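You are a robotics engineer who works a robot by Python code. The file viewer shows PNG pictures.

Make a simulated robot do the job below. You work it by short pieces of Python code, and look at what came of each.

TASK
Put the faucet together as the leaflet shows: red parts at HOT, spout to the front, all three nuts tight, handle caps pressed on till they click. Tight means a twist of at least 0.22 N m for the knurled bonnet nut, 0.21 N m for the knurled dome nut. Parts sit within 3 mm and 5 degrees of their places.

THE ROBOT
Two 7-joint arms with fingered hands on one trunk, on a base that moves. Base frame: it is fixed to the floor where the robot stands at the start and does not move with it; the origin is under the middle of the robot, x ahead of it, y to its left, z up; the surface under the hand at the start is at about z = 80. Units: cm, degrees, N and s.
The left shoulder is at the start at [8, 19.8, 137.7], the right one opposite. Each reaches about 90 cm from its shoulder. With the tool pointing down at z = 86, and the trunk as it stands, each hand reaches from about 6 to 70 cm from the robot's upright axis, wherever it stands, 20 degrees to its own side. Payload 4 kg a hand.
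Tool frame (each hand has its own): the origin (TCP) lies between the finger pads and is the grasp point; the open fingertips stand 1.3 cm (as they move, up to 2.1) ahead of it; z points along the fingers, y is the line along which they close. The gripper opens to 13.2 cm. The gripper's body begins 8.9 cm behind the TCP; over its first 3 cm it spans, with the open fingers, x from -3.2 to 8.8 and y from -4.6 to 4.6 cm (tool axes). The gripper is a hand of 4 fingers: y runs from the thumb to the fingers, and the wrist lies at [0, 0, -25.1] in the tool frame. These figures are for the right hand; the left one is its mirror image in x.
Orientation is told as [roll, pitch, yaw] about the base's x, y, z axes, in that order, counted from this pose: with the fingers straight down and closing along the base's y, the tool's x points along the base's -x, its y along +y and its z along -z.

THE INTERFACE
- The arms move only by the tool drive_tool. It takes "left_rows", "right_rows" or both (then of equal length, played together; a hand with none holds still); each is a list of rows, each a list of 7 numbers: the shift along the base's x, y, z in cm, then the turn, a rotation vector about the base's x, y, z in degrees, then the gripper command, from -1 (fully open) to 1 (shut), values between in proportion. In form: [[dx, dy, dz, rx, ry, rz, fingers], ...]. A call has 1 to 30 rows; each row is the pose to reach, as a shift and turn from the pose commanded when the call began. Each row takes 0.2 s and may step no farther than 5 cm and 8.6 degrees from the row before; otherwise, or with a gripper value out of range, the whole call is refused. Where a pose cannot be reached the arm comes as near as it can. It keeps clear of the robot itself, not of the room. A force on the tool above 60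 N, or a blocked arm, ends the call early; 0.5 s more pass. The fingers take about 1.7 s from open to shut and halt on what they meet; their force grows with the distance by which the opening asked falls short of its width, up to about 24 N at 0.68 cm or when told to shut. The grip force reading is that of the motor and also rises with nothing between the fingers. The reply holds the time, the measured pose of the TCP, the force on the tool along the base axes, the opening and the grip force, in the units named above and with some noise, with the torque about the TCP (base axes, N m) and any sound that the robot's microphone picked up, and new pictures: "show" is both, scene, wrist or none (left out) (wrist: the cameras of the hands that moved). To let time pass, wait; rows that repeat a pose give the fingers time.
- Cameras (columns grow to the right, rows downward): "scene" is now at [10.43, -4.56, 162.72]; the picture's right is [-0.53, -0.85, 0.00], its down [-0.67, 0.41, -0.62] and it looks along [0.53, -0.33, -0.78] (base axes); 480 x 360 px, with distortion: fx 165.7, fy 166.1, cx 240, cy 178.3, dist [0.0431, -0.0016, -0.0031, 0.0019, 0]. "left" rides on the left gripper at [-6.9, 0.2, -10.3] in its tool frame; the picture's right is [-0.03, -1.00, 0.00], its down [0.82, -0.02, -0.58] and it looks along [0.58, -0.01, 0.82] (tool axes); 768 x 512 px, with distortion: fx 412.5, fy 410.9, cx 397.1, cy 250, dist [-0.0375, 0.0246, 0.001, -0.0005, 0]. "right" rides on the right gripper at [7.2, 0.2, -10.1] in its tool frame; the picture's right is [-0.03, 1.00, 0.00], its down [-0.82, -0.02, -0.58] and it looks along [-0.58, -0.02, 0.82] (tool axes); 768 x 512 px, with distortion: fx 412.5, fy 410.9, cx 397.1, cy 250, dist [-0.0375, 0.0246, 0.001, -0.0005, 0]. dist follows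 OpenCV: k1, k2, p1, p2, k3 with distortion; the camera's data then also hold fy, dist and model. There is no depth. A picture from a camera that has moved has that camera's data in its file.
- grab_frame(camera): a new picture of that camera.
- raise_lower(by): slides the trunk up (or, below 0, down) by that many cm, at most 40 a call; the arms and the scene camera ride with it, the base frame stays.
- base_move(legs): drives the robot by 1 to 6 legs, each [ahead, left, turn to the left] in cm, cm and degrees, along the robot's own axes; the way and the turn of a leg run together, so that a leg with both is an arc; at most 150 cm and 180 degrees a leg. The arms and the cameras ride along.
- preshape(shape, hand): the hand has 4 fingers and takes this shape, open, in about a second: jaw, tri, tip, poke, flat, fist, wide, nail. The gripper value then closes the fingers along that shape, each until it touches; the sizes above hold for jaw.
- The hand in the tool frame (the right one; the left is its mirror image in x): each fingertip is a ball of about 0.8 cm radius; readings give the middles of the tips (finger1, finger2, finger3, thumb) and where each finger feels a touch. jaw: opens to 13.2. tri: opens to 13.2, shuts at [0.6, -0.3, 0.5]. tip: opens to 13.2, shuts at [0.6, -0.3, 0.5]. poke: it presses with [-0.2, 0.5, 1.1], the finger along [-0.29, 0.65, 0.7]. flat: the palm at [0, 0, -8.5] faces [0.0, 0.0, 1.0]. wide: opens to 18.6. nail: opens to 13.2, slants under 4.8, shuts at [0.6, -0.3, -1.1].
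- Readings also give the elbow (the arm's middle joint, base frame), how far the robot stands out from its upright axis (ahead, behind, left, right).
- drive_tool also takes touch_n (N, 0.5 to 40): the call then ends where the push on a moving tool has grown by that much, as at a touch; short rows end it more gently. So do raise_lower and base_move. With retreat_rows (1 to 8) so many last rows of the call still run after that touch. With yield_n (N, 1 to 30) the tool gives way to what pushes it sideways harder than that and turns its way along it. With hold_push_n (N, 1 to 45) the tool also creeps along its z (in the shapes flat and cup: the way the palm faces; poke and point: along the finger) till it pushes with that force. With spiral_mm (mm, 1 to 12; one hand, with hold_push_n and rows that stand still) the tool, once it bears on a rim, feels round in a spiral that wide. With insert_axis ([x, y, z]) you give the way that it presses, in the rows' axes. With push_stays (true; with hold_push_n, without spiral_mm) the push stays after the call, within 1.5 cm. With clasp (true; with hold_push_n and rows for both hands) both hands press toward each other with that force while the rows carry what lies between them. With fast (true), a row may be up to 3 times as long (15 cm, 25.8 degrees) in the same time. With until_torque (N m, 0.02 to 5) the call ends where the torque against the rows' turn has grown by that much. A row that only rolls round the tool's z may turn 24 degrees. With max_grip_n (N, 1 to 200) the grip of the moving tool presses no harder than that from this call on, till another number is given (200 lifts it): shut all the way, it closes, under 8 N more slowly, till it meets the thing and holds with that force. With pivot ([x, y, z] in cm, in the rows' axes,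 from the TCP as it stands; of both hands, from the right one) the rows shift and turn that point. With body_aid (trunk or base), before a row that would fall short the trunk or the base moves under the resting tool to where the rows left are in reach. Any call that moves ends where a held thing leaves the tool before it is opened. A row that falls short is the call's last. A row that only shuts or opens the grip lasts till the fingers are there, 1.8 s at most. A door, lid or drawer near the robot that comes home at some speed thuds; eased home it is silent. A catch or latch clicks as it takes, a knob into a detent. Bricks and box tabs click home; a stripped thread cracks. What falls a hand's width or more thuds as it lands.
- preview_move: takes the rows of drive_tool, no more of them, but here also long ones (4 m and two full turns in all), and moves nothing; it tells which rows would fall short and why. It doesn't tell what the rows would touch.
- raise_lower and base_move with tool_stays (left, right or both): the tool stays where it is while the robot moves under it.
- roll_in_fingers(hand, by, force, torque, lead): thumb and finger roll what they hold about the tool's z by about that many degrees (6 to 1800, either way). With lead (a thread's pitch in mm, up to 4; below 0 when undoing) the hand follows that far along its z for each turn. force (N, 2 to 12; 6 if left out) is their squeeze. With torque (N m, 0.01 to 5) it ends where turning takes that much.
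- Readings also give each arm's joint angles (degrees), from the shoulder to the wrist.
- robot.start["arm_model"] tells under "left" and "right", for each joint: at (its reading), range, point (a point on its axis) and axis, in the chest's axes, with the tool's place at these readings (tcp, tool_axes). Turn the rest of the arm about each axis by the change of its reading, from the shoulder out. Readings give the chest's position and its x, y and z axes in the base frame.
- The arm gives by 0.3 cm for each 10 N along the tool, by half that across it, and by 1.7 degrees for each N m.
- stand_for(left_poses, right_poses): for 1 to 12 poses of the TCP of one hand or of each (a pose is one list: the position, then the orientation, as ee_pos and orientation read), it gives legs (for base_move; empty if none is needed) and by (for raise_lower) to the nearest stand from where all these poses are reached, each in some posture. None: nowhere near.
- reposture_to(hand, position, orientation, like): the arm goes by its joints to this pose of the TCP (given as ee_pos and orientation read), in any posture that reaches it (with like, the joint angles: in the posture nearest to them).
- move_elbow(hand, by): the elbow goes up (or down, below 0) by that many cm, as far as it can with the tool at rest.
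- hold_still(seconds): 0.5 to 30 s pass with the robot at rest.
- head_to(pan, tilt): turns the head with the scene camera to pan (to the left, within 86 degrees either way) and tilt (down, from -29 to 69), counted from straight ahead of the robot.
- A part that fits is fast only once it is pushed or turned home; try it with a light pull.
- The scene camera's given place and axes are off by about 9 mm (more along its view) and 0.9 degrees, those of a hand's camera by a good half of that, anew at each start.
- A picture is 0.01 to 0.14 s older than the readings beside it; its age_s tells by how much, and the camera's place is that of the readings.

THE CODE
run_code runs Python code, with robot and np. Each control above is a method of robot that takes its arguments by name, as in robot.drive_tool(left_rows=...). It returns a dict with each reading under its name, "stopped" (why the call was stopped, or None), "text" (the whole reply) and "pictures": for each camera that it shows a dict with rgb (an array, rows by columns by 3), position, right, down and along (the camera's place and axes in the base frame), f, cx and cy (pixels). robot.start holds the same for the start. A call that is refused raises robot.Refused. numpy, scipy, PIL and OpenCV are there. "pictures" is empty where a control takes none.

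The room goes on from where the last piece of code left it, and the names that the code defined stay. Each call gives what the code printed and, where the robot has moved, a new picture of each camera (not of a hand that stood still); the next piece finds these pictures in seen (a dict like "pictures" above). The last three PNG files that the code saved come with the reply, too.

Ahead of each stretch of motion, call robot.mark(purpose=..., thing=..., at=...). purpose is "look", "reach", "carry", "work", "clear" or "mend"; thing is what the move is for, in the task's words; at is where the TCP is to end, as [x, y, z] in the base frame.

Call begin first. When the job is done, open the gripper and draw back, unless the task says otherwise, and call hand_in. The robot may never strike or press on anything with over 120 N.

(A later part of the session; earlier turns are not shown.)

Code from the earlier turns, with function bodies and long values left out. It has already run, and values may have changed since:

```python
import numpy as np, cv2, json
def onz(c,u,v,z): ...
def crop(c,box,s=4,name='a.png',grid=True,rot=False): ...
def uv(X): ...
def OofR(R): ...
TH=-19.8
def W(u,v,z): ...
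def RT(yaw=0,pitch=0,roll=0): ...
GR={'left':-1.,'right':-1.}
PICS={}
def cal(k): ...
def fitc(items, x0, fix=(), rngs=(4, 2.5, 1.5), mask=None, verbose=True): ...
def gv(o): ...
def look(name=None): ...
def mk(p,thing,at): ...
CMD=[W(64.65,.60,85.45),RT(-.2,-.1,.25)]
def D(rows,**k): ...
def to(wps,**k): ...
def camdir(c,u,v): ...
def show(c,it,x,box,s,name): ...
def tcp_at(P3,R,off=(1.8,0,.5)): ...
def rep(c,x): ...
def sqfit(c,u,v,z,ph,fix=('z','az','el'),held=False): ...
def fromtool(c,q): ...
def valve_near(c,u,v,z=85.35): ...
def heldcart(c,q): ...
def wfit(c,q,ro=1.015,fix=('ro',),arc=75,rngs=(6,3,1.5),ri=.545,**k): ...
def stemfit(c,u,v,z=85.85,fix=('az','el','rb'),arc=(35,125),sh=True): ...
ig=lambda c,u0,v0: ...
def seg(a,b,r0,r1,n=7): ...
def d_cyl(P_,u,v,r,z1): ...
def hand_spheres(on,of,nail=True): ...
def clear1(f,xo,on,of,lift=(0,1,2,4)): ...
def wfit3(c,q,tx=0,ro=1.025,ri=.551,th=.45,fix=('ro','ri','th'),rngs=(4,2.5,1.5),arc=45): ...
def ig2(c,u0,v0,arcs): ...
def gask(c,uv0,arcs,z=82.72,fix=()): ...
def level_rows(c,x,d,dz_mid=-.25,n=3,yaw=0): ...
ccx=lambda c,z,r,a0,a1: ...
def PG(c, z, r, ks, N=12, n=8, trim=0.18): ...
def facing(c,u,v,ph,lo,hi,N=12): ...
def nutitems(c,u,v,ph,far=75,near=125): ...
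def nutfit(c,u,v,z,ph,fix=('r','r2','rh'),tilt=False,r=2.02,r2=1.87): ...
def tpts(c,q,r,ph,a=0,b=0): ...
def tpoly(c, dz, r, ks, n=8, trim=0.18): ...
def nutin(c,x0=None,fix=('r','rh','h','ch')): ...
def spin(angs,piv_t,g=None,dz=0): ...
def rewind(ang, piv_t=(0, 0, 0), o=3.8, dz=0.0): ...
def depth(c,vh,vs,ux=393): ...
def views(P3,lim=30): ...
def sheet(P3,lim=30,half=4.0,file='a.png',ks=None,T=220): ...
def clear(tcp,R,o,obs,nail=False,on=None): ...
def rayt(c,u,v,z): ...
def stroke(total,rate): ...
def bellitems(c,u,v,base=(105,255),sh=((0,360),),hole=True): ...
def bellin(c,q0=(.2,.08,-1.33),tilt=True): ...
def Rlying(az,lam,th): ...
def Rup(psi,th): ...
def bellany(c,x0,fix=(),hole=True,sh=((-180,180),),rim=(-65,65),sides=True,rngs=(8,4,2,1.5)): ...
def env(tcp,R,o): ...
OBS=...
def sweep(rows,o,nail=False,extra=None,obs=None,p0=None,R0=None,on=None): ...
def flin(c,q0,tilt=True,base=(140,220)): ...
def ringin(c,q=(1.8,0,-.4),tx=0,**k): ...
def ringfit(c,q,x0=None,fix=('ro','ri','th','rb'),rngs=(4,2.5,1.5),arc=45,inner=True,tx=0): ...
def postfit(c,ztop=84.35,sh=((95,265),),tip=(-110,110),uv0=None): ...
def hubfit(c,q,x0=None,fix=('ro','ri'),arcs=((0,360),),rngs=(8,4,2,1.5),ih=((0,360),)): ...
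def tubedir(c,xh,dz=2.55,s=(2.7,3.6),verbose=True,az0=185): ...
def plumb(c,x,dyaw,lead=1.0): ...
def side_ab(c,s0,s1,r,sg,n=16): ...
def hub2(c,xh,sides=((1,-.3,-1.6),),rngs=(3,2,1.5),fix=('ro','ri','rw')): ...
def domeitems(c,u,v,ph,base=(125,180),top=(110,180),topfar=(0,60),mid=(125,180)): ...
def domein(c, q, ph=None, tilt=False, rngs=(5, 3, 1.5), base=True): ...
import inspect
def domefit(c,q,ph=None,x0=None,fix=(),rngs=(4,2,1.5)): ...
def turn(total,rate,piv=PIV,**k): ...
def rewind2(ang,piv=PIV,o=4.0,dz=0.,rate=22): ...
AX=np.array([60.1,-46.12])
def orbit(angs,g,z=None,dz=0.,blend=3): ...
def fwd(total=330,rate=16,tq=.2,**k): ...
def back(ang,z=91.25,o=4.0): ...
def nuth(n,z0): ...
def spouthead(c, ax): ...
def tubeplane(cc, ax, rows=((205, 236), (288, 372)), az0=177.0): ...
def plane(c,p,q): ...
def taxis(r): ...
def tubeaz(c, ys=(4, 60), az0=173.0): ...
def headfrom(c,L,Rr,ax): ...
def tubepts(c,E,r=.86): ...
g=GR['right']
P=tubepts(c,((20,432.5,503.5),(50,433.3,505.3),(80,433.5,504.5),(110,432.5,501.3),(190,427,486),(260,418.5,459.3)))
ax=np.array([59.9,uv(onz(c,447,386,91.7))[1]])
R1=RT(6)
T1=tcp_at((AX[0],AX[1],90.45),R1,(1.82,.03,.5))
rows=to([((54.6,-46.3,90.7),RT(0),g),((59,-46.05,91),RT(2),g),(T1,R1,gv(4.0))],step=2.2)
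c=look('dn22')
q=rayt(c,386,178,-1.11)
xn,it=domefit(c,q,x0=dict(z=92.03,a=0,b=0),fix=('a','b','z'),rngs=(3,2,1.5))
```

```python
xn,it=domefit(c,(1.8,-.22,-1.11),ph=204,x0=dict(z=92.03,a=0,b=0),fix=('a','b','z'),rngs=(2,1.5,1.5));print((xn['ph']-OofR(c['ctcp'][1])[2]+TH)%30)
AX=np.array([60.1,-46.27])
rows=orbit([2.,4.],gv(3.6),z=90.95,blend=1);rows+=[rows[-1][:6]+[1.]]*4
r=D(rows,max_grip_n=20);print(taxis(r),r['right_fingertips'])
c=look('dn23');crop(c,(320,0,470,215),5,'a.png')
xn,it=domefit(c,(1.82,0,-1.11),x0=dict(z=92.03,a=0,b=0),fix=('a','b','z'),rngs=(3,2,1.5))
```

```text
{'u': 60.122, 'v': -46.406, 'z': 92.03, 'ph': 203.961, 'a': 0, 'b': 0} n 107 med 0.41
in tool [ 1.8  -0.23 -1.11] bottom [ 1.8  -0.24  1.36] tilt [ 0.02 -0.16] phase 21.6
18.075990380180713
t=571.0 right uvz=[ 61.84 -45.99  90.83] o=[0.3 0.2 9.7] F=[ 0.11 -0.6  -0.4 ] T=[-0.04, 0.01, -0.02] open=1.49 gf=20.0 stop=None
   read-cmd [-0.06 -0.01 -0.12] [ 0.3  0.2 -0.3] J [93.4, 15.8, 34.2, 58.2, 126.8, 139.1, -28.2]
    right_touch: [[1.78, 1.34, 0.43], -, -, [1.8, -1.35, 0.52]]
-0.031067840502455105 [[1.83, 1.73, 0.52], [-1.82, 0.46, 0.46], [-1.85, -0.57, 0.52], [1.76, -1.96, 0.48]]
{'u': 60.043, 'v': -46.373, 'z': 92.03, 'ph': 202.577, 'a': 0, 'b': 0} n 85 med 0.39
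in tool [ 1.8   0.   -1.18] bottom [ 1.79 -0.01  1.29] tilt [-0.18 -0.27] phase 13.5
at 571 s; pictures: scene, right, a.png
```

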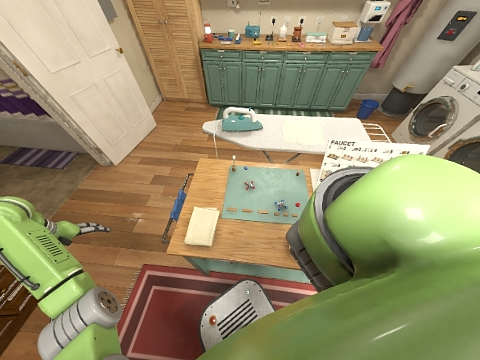

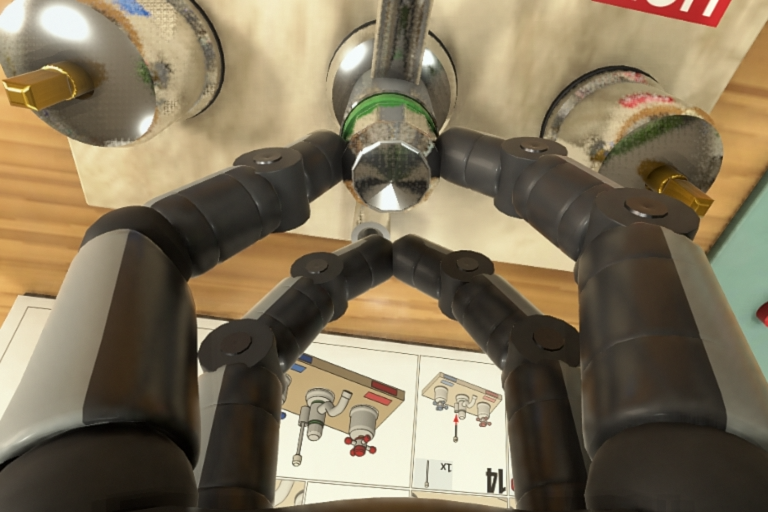

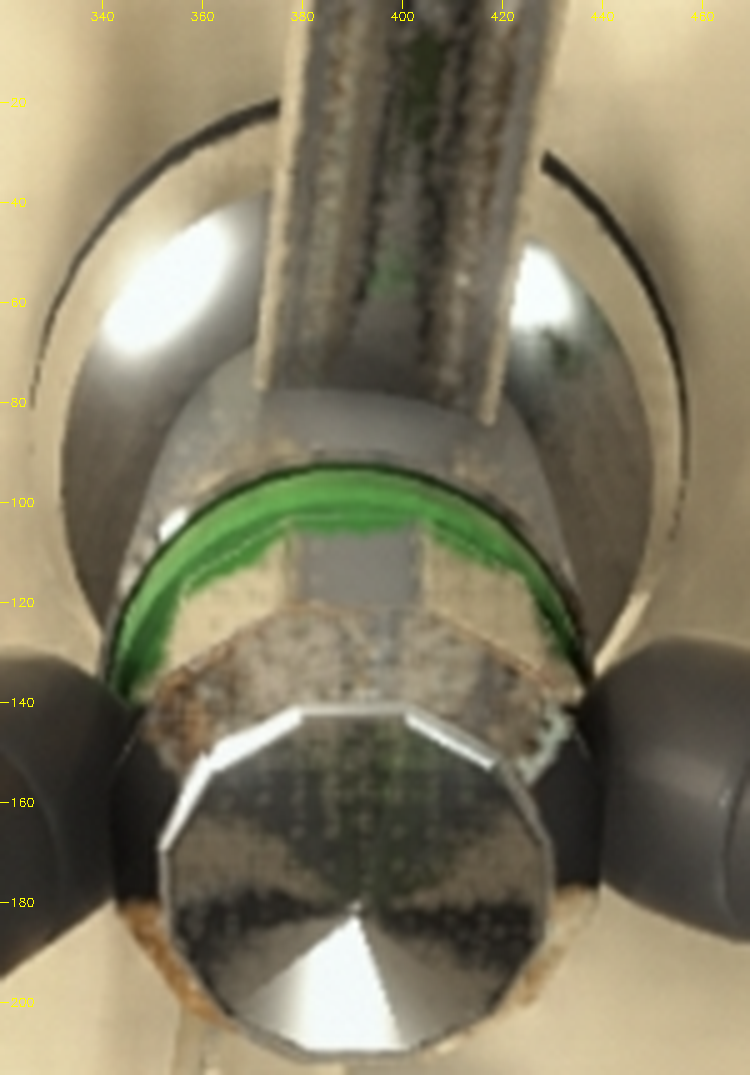

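```python
mk('work','dome nut',CMD[0])
PIV=(1.78,-.05,0)
rows=spin(-1.5*np.arange(1,23),PIV);rows+=[rows[-1]]*2
r=D(rows,until_torque=.28,max_grip_n=20);print('axis torque',taxis(r),r['right_fingertips'])
c=look('dn24');crop(c,(320,0,470,215),5,'a.png')
xn,it=domefit(c,(1.8,0,-1.11),ph=camdir(c,*AX)+200,x0=dict(z=92.03,a=0,b=0),fix=('a','b','z'),rngs=(4,2,1.5))
```

```text
t=578.3 right uvz=[ 61.65 -46.91  90.78] o=[  0.1   0.2 -22.6] F=[-0.61  0.52  0.8 ] T=[0.0, -0.07, 0.23] open=1.5 gf=20.1 stop=None
   read-cmd [-0.16  0.08 -0.17] [0.1 0.2 0.4] J [94.1, 19.8, 27.9, 60.9, 126.4, 139.7, 2.8]
    right_touch: [[1.79, 1.31, 0.53], -, -, [1.77, -1.39, 0.54]]
axis torque 0.23478379080994372 [[1.83, 1.73, 0.52], [-1.82, 0.38, 0.44], [-1.76, -0.57, 0.4], [1.7, -1.91, 0.49]]
{'u': 59.966, 'v': -46.194, 'z': 92.03, 'ph': 180.355, 'a': 0, 'b': 0} n 108 med 0.26
in tool [ 1.75 -0.04 -1.22] bottom [ 1.74 -0.05  1.25] tilt [-0.17 -0.18] phase 23.6
at 578 s; pictures: scene, right, a.png
```

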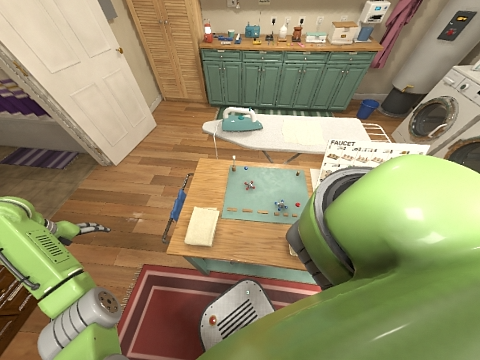

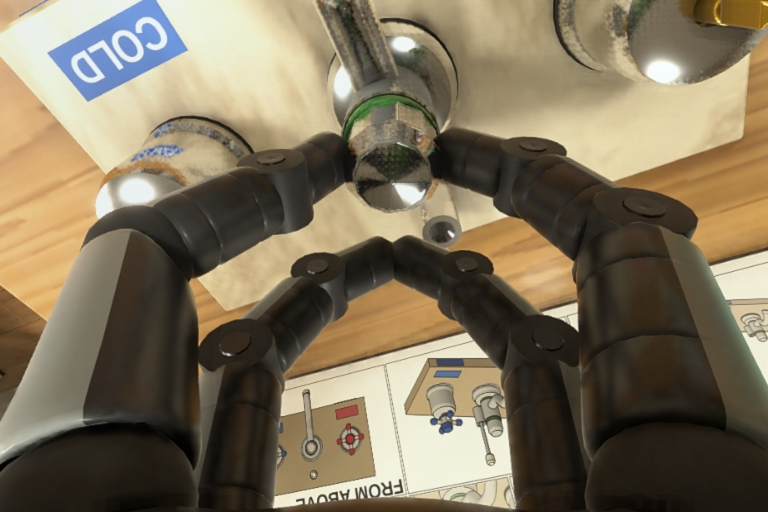

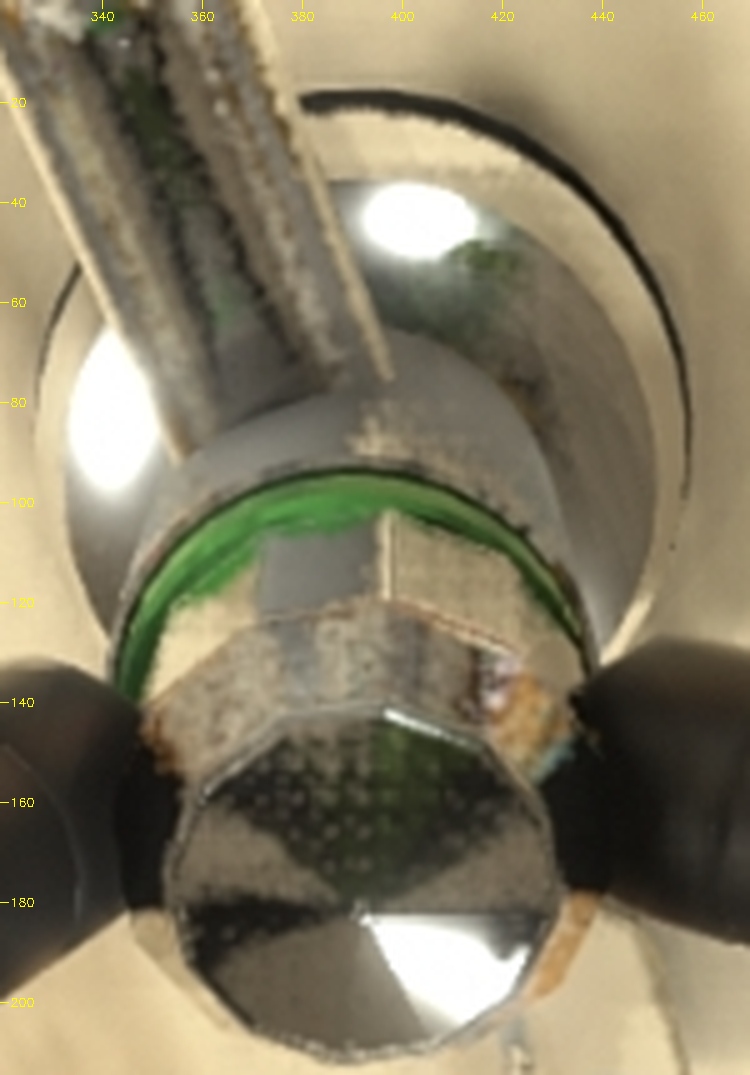

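```python
headfrom(c,((319,13),(355,92)),((371,0),(398.5,75)),(xn['u'],xn['v']))
rows=spin(-1.5*np.arange(1,10),PIV);rows+=[rows[-1]]*3
r=D(rows,until_torque=.12,max_grip_n=24);print('axis torque',taxis(r),r['right_fingertips'])
c=look('dn25');crop(c,(290,0,470,215),5,'a.png')
xn,it=domefit(c,(1.75,-.04,-1.2),ph=camdir(c,*AX)+205,x0=dict(z=92.03,a=0,b=0),fix=('a','b','z'),rngs=(4,2,1.5))
```

```text
by direction [178.4, 177.2] vanish [ 0.98 -0.05 -0.18]
by offset 2.5 179.6
by offset 3.5 179.3
t=581.6 right uvz=[ 61.43 -47.2   90.83] o=[  0.1   0.  -35.9] F=[-1.04  1.11  0.4 ] T=[-0.01, -0.03, 0.27] open=1.52 gf=23.8 stop=None
   read-cmd [-0.18  0.16 -0.12] [0.1 0.  0.6] J [94.5, 20.8, 25.7, 62.3, 126.3, 139.9, 15.5]
    right_touch: [[1.76, 1.28, 0.52], -, -, [1.73, -1.46, 0.46]]
axis torque 0.2759676648368946 [[1.83, 1.73, 0.52], [-1.82, 0.38, 0.44], [-1.81, -0.48, 0.44], [1.7, -1.91, 0.49]]
{'u': 60.01, 'v': -46.23, 'z': 92.03, 'ph': 167.282, 'a': 0, 'b': 0} n 145 med 0.26
in tool [ 1.72 -0.03 -1.15] bottom [ 1.71 -0.04  1.32] tilt [-0.11 -0.06] phase 24.6
at 582 s; pictures: scene, right, a.png
```

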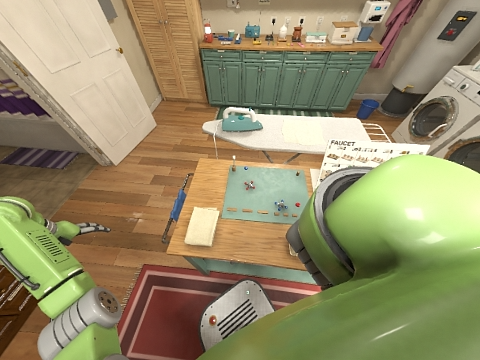

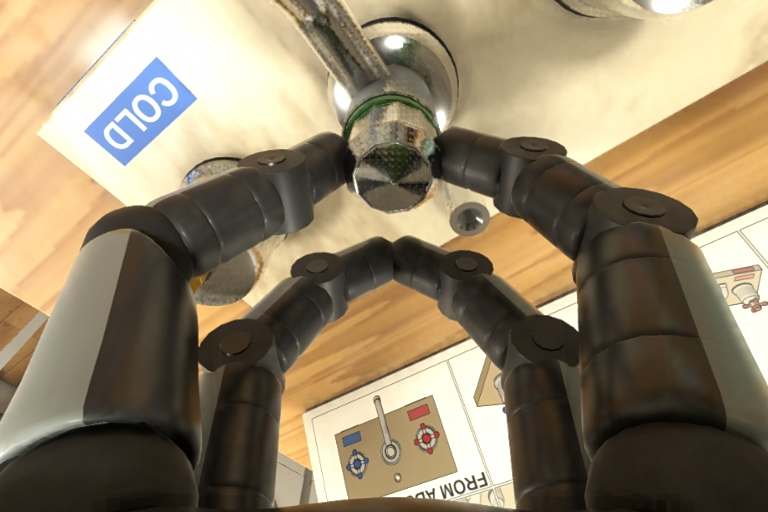

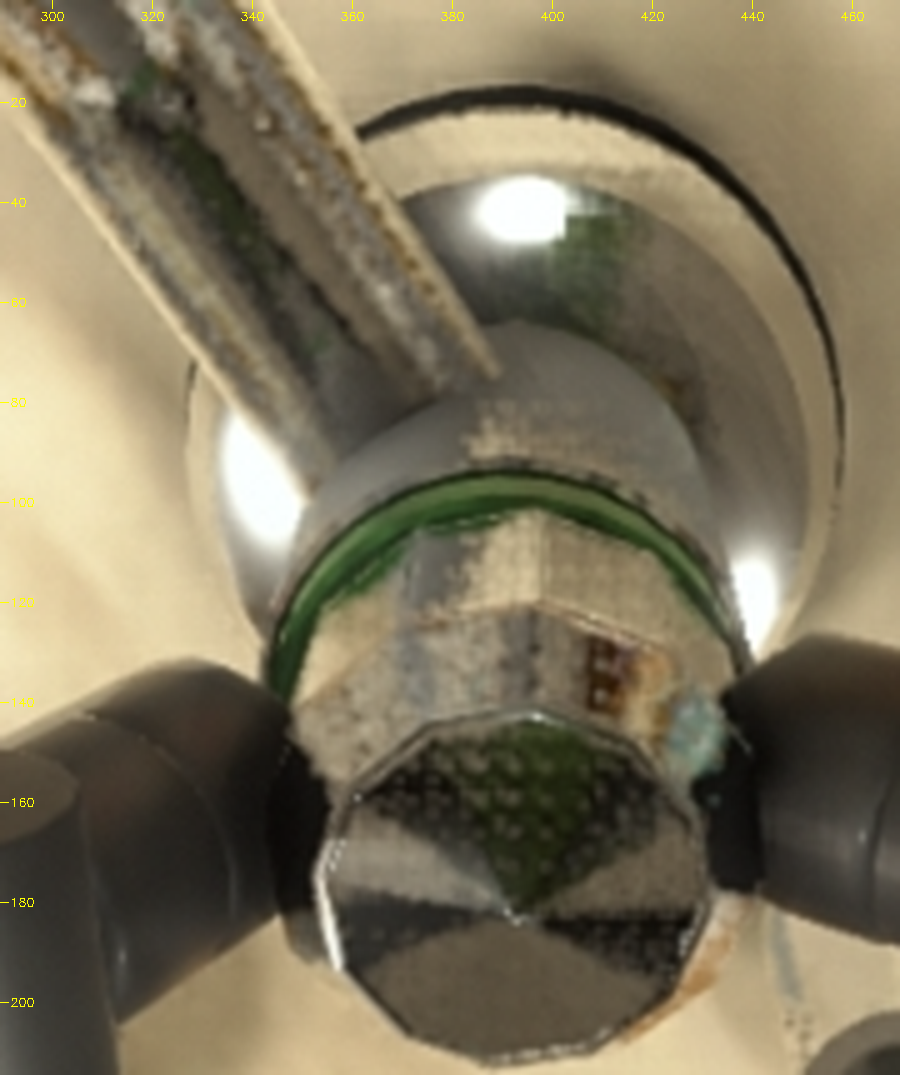

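```python
headfrom(c,((297,29),(334,80)),((343,0),(390.5,73)),(xn['u'],xn['v']))
c21=cal('dn21');headfrom(c21,((316,2),(357,88)),((376,0),(401,70)),(60.087,-46.252))
crop(c,(260,0,400,100),7,'a.png')
```

```text
by direction [177.3, 175.5] vanish [ 1.   -0.04  0.03]
by offset 2.5 178.8
by offset 3.5 178.3
by direction [173.4, 172.3] vanish [ 0.92 -0.15 -0.37]
by offset 2.5 173.6
by offset 3.5 173.5
at 582 s; pictures: a.png
```

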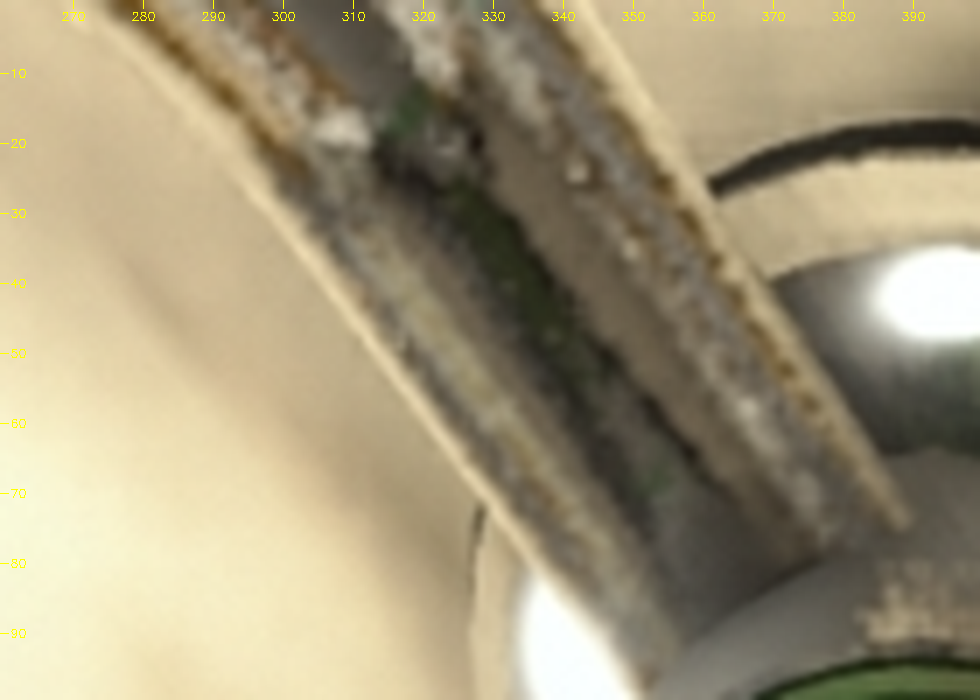

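```python
rows=spin(-1.5*np.arange(1,8),PIV);rows+=[rows[-1]]*3
r=D(rows,until_torque=.12,max_grip_n=24);print('axis torque',taxis(r),r['right_fingertips'])
c=look('dn26');crop(c,(240,0,470,215),4,'a.png')
xn,it=domefit(c,(1.72,-.04,-1.15),ph=camdir(c,*AX)+206,x0=dict(z=92.03,a=0,b=0),fix=('a','b','z'),rngs=(4,2,1.5))
```

```text
t=584.9 right uvz=[ 61.31 -47.5   90.9 ] o=[  0.3   0.1 -46.5] F=[-0.22  1.2   0.5 ] T=[-0.01, -0.02, 0.31] open=1.49 gf=24.3 stop=None
   read-cmd [-0.1   0.11 -0.05] [0.3 0.1 0.5] J [95.0, 21.9, 24.0, 63.1, 126.2, 140.2, 25.5]
    right_touch: [[1.76, 1.33, 0.49], -, -, [1.87, -1.41, 0.6]]
axis torque 0.32235454413914727 [[1.83, 1.73, 0.52], [-1.82, 0.38, 0.44], [-1.81, -0.48, 0.44], [1.75, -1.88, 0.52]]
{'u': 59.917, 'v': -46.16, 'z': 92.03, 'ph': 157.771, 'a': 0, 'b': 0} n 140 med 0.27
in tool [ 1.79 -0.04 -1.19] bottom [ 1.78 -0.05  1.28] tilt [-0.11 -0.21] phase 25.4
at 585 s; pictures: scene, right, a.png
```

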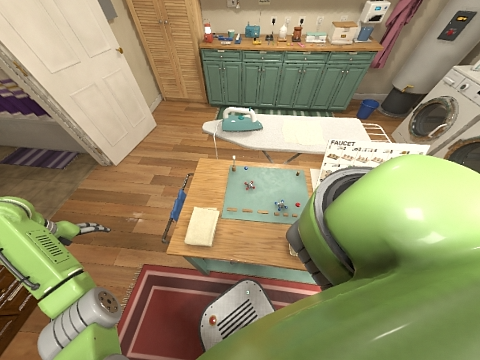

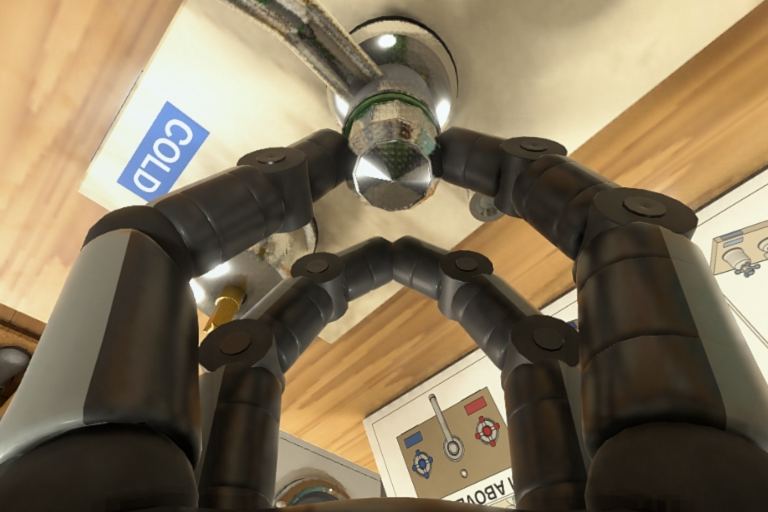

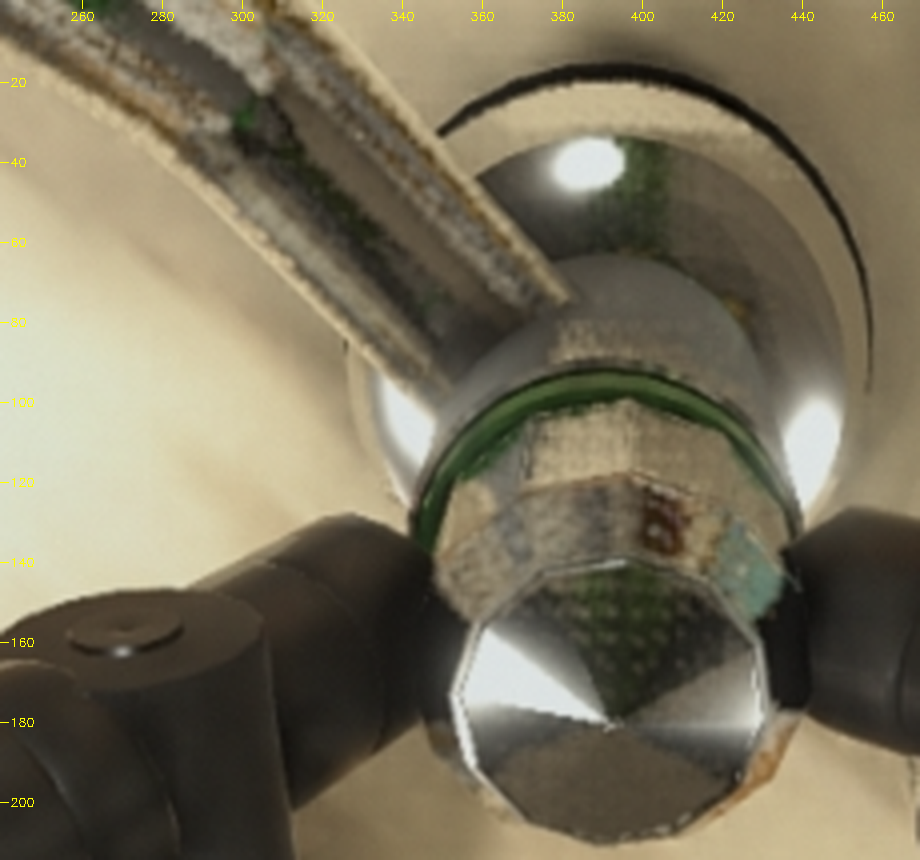

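```python
headfrom(c,((284,42),(333,90)),((331,14),(383,73)),(xn['u'],xn['v']))
print(list(PICS.keys())[-75:])
Pb=W(69.35,-8.55,82.0)
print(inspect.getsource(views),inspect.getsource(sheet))
sheet(Pb,30,4.2,'a.png')
```

```text
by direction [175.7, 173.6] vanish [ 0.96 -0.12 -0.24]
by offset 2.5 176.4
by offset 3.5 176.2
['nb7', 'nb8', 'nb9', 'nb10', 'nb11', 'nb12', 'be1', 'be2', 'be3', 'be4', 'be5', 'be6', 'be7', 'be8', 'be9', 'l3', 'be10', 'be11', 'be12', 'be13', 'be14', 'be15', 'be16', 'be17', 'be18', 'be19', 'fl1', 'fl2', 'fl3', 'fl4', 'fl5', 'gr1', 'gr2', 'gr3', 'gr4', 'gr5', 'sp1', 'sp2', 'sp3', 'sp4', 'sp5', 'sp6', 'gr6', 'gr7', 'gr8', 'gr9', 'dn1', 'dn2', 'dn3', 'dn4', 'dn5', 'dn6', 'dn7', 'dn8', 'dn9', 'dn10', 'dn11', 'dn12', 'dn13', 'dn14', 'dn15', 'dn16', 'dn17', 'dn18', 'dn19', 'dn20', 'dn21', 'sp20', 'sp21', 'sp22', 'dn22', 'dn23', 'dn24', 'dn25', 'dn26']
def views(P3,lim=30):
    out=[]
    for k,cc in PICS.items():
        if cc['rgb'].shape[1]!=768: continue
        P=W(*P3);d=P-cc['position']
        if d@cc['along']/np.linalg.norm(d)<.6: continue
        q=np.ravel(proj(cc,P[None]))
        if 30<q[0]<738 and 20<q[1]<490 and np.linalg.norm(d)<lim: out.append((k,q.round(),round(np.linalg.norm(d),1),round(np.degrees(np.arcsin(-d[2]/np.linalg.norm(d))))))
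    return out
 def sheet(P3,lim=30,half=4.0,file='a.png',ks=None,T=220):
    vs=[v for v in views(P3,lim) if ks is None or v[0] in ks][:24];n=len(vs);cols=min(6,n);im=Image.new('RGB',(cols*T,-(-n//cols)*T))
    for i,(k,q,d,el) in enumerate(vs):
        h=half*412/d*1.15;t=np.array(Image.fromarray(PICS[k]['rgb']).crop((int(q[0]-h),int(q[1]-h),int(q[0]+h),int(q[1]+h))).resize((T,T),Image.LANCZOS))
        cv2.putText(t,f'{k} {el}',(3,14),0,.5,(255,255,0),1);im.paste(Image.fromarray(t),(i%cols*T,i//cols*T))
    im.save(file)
at 585 s; pictures: a.png
```

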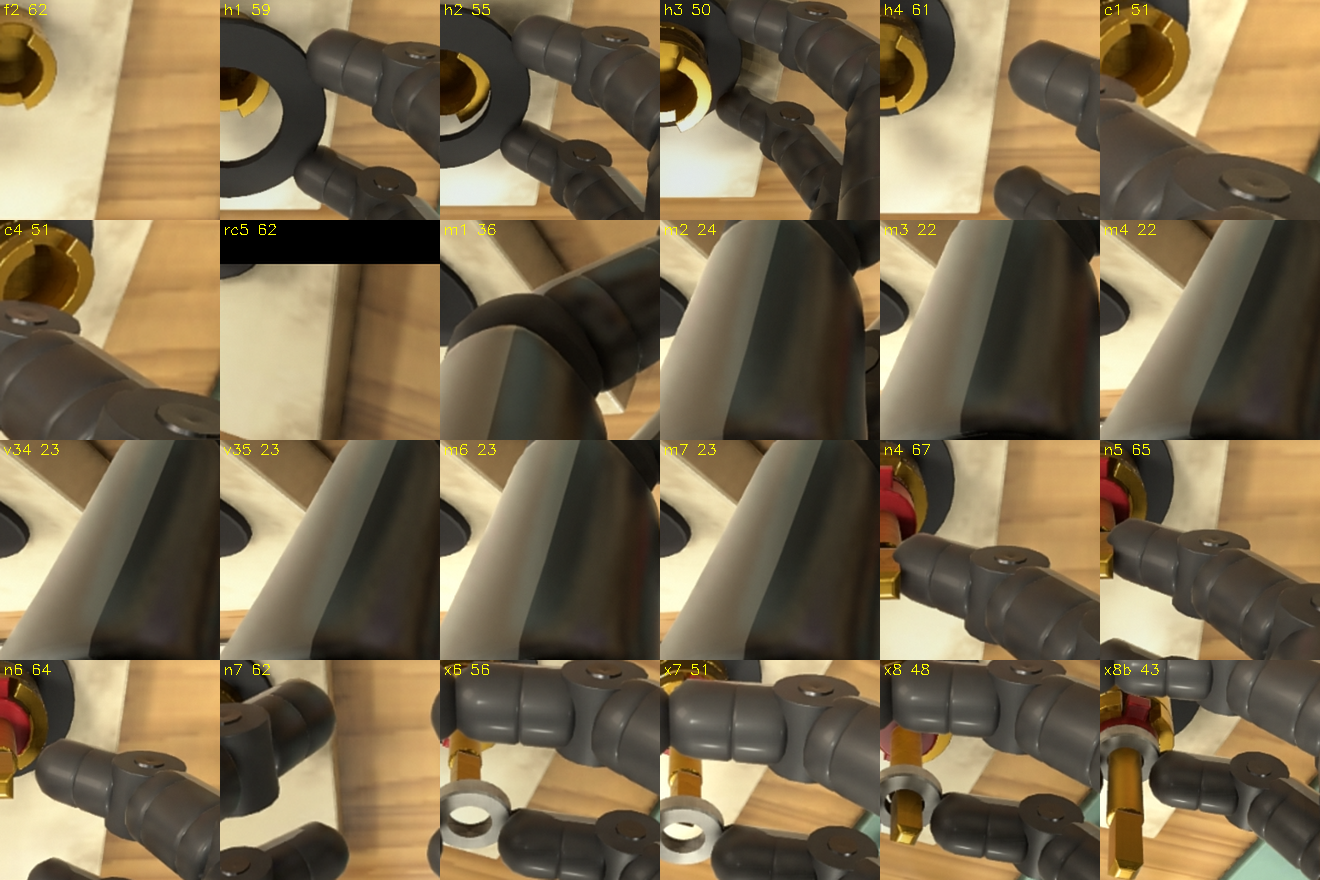

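```python
g=gv(4.8);Tn=(53.9,-46.5,90.25)
mk('clear','dome nut',W(*Tn))
rows=[[0,0,0,0,0,0,g]];GR['right']=g
rows+=to([((61.6,-46.9,91.1),RT(-25),g),((61.3,-46.35,91.1),RT(-6),g),((57,-46.25,91.1),RT(0),g),(Tn,RT(0),g)],step=2.2)
print(len(rows),robot.preview_move(right_rows=rows)['text'])
cl=sweep(rows,4.8,obs={**{k:v for k,v in OBS.items() if k not in('tube','cen')},'nut':(60.1,-46.2,1.41,92.1),'t1':(52.1,-45.7,.86,90.9),'t2':(54,-45.8,.86,90.2),'t3':(55.7,-45.9,.86,89.5)});print(cl)
if min(v[0] for v in cl.values())>.5:
    r=D(rows);print(r['right_fingertips'])
    c=look('sp23');crop(c,(330,0,530,330),3,'a.png');crop(c,(370,0,490,125),8,'b.png')
```

```text
12 every row is in reach
right fingertips at the last pose, as now bent (base frame): [[33.8, -59.6, 89.7], [36.7, -62.1, 89.8], [36.4, -63.0, 89.8], [32.6, -63.1, 89.7]]
{'hubc': (1.27, 0), 'nut': (0.85, 8), 't1': (0.72, 11), 't2': (1.01, 9), 't3': (0.94, 11)}
t=588.8 right uvz=[ 53.82 -46.5   90.26] o=[ 0.  -0.1 -0.4] F=[-0.69 -0.14  0.2 ] T=[0.0, -0.02, 0.01] open=4.82 gf=0.1 stop=None
   read-cmd [-0.08  0.    0.01] [-0.  -0.1 -0.4] J [102.0, 6.1, 39.2, 65.1, 124.4, 142.5, -29.4]
[[1.85, 3.25, 0.48], [-1.79, 3.16, 0.52], [-1.79, -3.2, 0.45], [1.83, -3.21, 0.51]]
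at 589 s; pictures: scene, right, a.png, b.png
```

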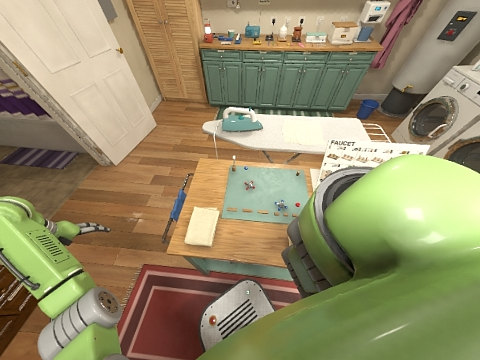

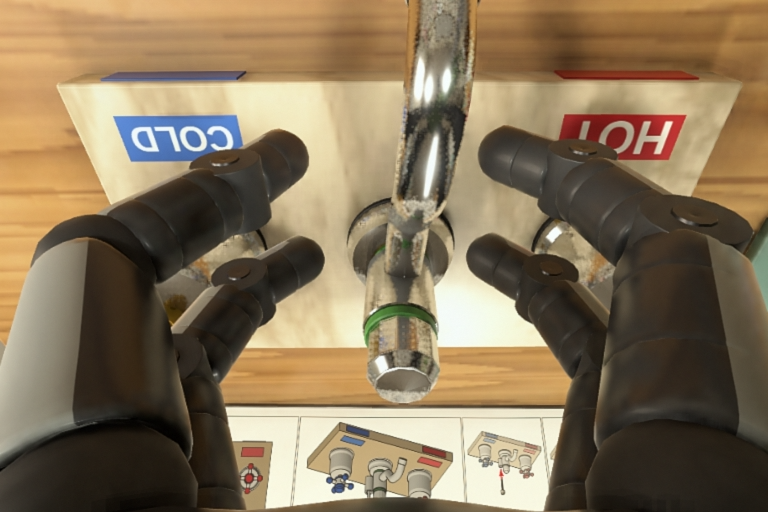

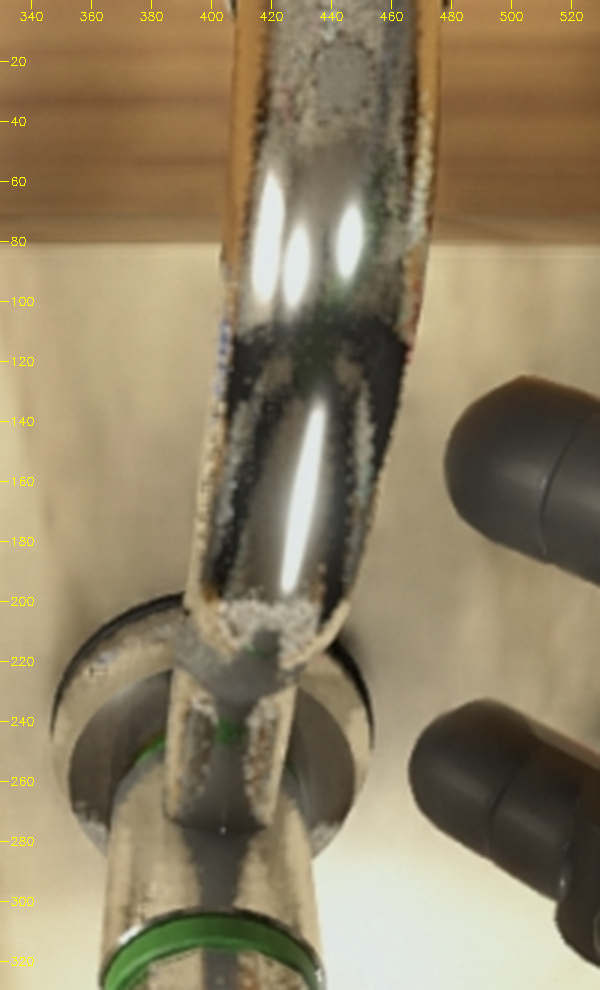

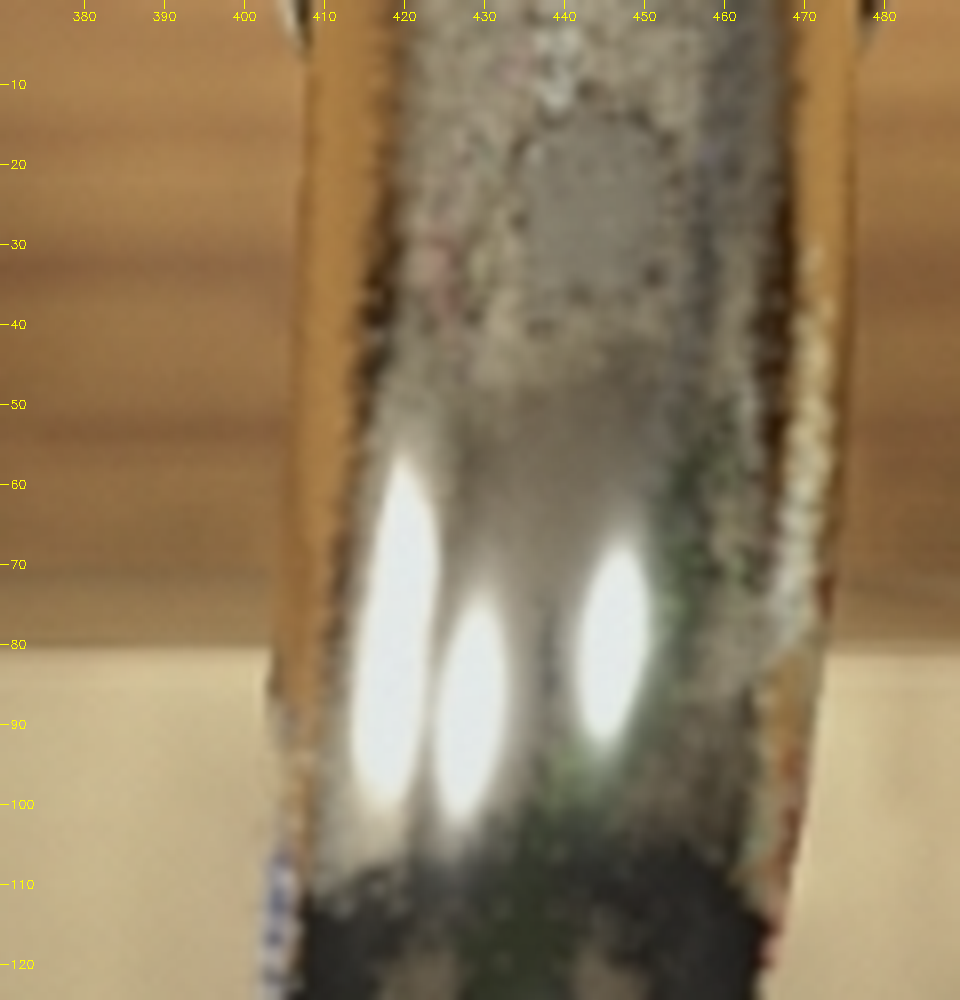

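```python
P=tubepts(c,((20,407.5,476.5),(50,405.7,475.5),(80,403.5,473),(110,402,468.5),(190,392,448.5),(260,385,424.5)))
ax=np.array([60.0,uv(onz(c,403,382,91.7))[1]]);print(ax)
for p_ in P: print(p_,np.hypot(*(p_[:2]-ax)).round(2),(np.degrees(np.arctan2(p_[1]-ax[1],p_[0]-ax[0]))%360).round(1))
a_,b_=uv(onz(c,57,83,82.45)),uv(onz(c,743,82,82.45));print('deck',np.degrees(np.arctan2(*(b_-a_)[1::-1]))-90)
print(uv(cal('sp22')['ctcp'][0]),uv(c['ctcp'][0]),uv(CMD[0]))
```

```text
[ 60.   -46.32]
[ 48.62 -45.19  89.28] 11.43 174.3
[ 49.23 -45.25  89.83] 10.82 174.3
[ 49.86 -45.32  90.2 ] 10.19 174.4
[ 50.62 -45.36  90.15] 9.43 174.2
[ 53.2  -45.69  89.65] 6.83 174.7
[ 58.17 -46.14  86.56] 1.84 174.4
deck -1.0367565651185089
[ 53.77 -48.19  90.1 ] [ 53.83 -46.49  90.28] [ 53.9  -46.5   90.25]
at 589 s; pictures: none, as the robot has not moved
```

```python
mk('mend','spout',CMD[0]+W(0,-1.66,-.15))
rows=[[*map(float,W(0,-d,-.15)),0,0,0,g] for d in (.35,.65,.9,1.15,1.35,1.53,1.66)]
r=D(rows,touch_n=4);print(r['right_fingertips'])
c=look('sp24');crop(c,(350,0,550,410),3,'a.png');crop(c,(410,0,530,125),8,'b.png')
```

```text
t=590.7 right uvz=[ 53.86 -48.15  90.09] o=[ 0.   0.  -0.2] F=[ 0.22 -0.03  0.2 ] T=[0.01, -0.01, 0.0] open=4.84 gf=0.1 stop=None
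   read-cmd [-0.04  0.01 -0.01] [ 0.   0.  -0.2] J [102.8, 10.2, 36.5, 62.3, 126.1, 140.1, -28.6]
[[1.79, 3.29, 0.48], [-1.79, 3.16, 0.52], [-1.79, -3.2, 0.45], [1.83, -3.21, 0.51]]
at 591 s; pictures: scene, right, a.png, b.png
```

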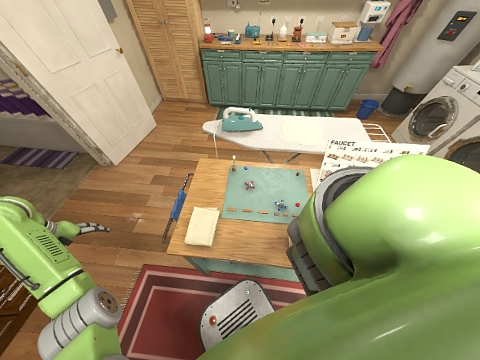

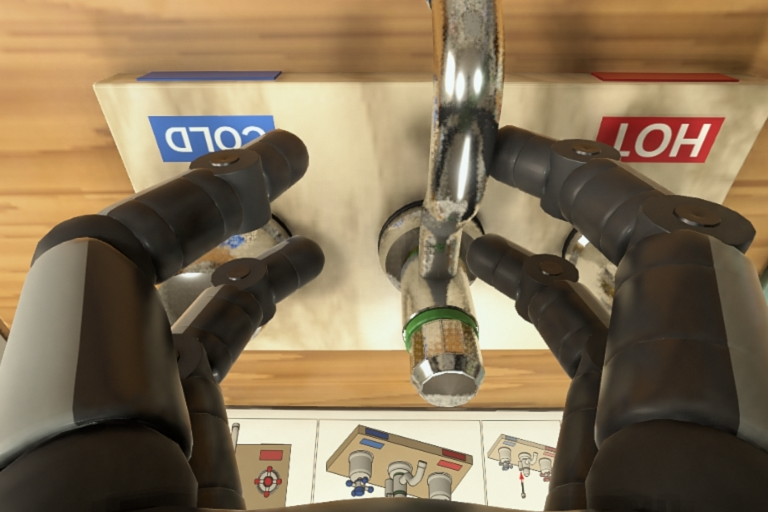

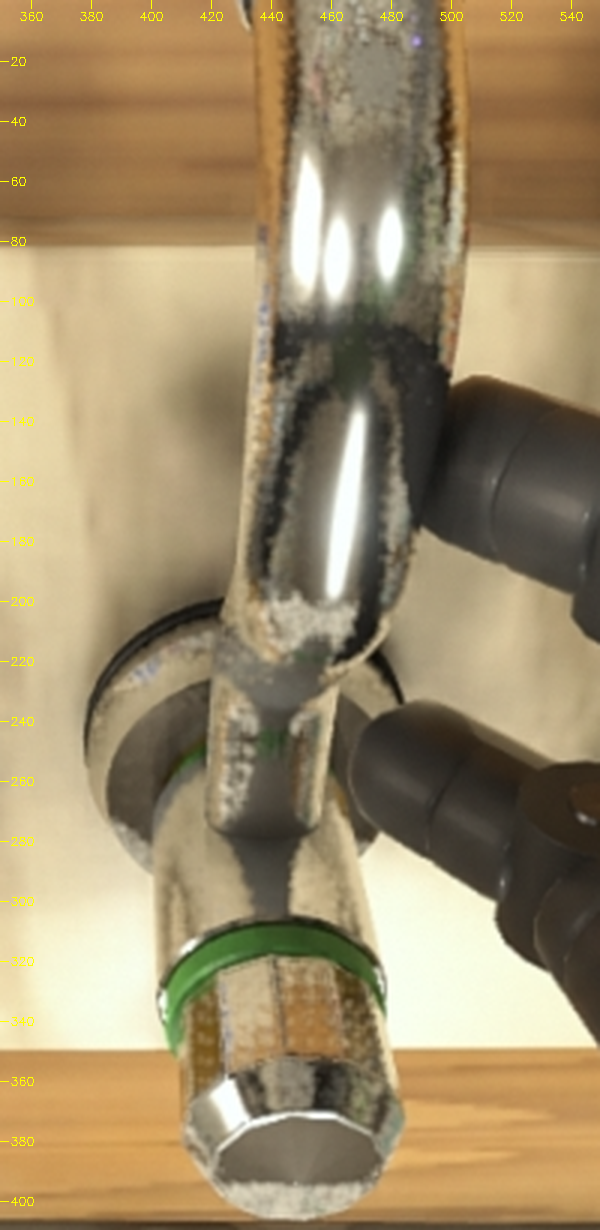

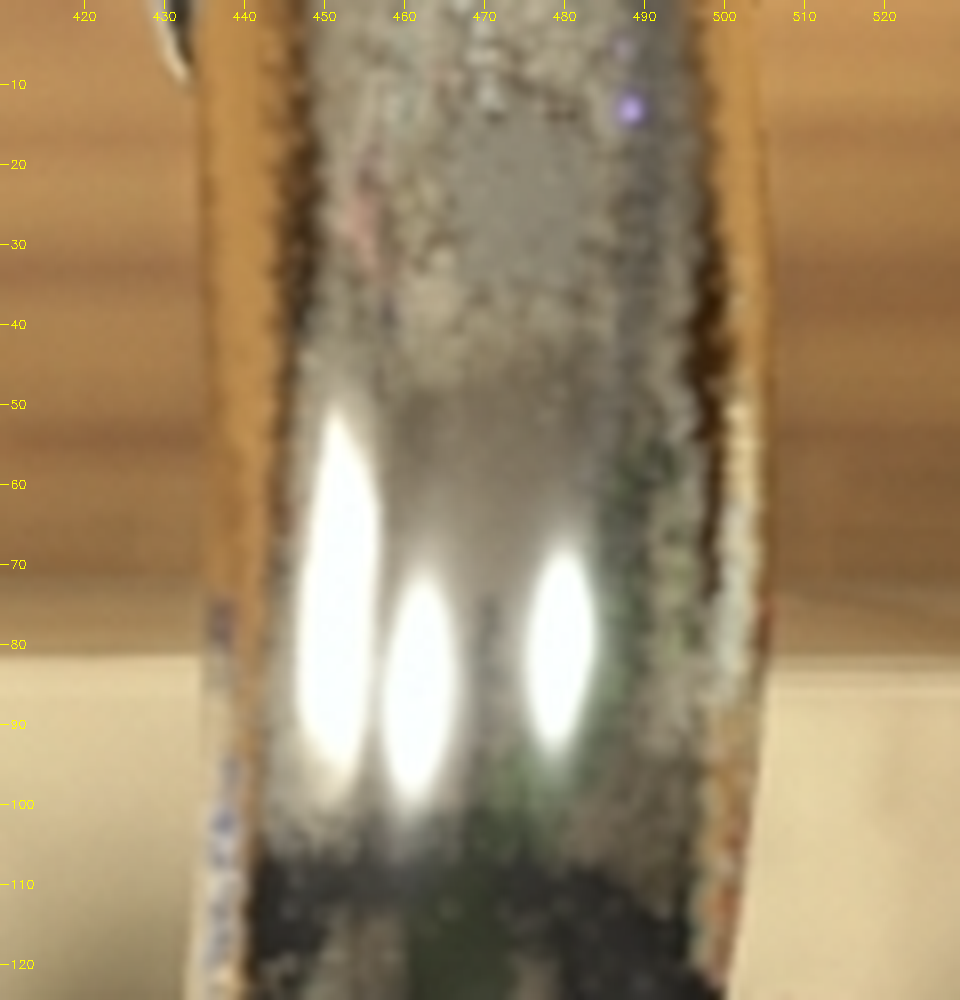

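```python
for n,px in (('sp23',(403,382)),('sp24',(447,386))):
    cc=cal(n);q=rayt(cc,*px,cc['ctcp'][0][2]-92.0)
    P=fromtool(cc,q);print(P)
    u,v=P[:2];ph=187.8
    it=PG(cc,'z-.33',1.04,facing(cc,u,v,ph,100,180))+PG(cc,'z-.33',1.04,facing(cc,u,v,ph,0,80))+PG(cc,'z-2.47',1.41,facing(cc,u,v,ph,130,180))+PG(cc,'z-.85',1.41,facing(cc,u,v,ph,130,180))
    x=fitc(it,dict(u=59.95,v=v,z=92.0,ph=ph),rngs=(3,2,1.5))
show(cc,it,x,(395,295,500,415),8,'b.png')
print(views((69.35,-8.55,82.0),28));print(views((80.2,8.5,82.0),24))
sheet((69.35,-8.55,82.0),28,4.2,'a.png')
```

```text
[ 59.39 -46.32  92.01]
{'u': 59.846, 'v': -46.327, 'z': 92.154, 'ph': 187.926} n 107 med 0.26
[ 59.59 -46.52  91.99]
{'u': 60.279, 'v': -46.462, 'z': 91.791, 'ph': 189.82} n 105 med 0.46
[('g1', array([249., 271.]), np.float64(27.1), 48), ('g2', array([186., 296.]), np.float64(20.4), 42), ('g2b', array([186., 296.]), np.float64(20.4), 42), ('t', array([186., 296.]), np.float64(20.4), 42), ('v9', array([155., 350.]), np.float64(18.5), 35), ('rc1', array([349., 251.]), np.float64(24.8), 54), ('rc2', array([333., 267.]), np.float64(21.9), 51), ('rc3', array([328., 305.]), np.float64(18.2), 46), ('rc4', array([328., 303.]), np.float64(18.2), 46), ('m1', array([581., 277.]), np.float64(27.0), 33), ('m2', array([611., 364.]), np.float64(25.1), 21), ('m3', array([617., 376.]), np.float64(24.5), 20), ('m4', array([616., 374.]), np.float64(24.5), 20), ('v34', array([617., 372.]), np.float64(24.5), 20), ('v35', array([618., 370.]), np.float64(24.4), 20), ('m6', array([617., 368.]), np.float64(24.5), 21), ('m7', array([617., 368.]), np.float64(24.5), 21), ('m8', array([108.,  37.]), np.float64(25.0), 33), ('n1', array([ 81., 239.]), np.float64(25.2), 41), ('n2', array([ 48., 268.]), np.float64(24.1), 37), ('n3',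 array([ 47., 268.]), np.float64(24.1), 37), ('x1', array([663., 244.]), np.float64(23.0), 44), ('x5', array([738., 313.]), np.float64(19.7), 33), ('be15', array([597., 410.]), np.float64(24.2), 30), ('be16', array([597., 412.]), np.float64(24.2), 30), ('be17', array([418., 342.]), np.float64(21.8), 42), ('dn9', array([361.,  63.]), np.float64(21.7), 79)]
[('b1', array([243., 244.]), np.float64(22.4), 50), ('b2', array([233., 268.]), np.float64(20.9), 47), ('b3', array([233., 268.]), np.float64(20.9), 47), ('w1', array([602., 200.]), np.float64(20.6), 52), ('w2', array([650., 253.]), np.float64(17.3), 44), ('w3', array([705., 315.]), np.float64(15.1), 35), ('w4', array([707., 314.]), np.float64(15.0), 35), ('w5', array([707., 311.]), np.float64(15.2), 35), ('w6', array([670., 265.]), np.float64(16.5), 41), ('w7', array([668., 265.]), np.float64(16.5), 41), ('nb3', array([117., 192.]), np.float64(20.6), 47), ('nb4', array([ 52., 254.]), np.float64(17.8), 38), ('be15', array([175., 345.]), np.float64(20.5), 36), ('be16', array([175., 347.]), np.float64(20.5), 36), ('gr1', array([733., 183.]), np.float64(23.6), 44), ('dn2', array([63., 37.]), np.float64(12.9), 53), ('dn3', array([ 66., 112.]), np.float64(17.5), 49), ('dn4', array([ 66., 112.]), np.float64(17.5), 49), ('dn8', array([45., 22.]), np.float64(17.2), 53)]
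at 591 s; pictures: b.png, a.png
```

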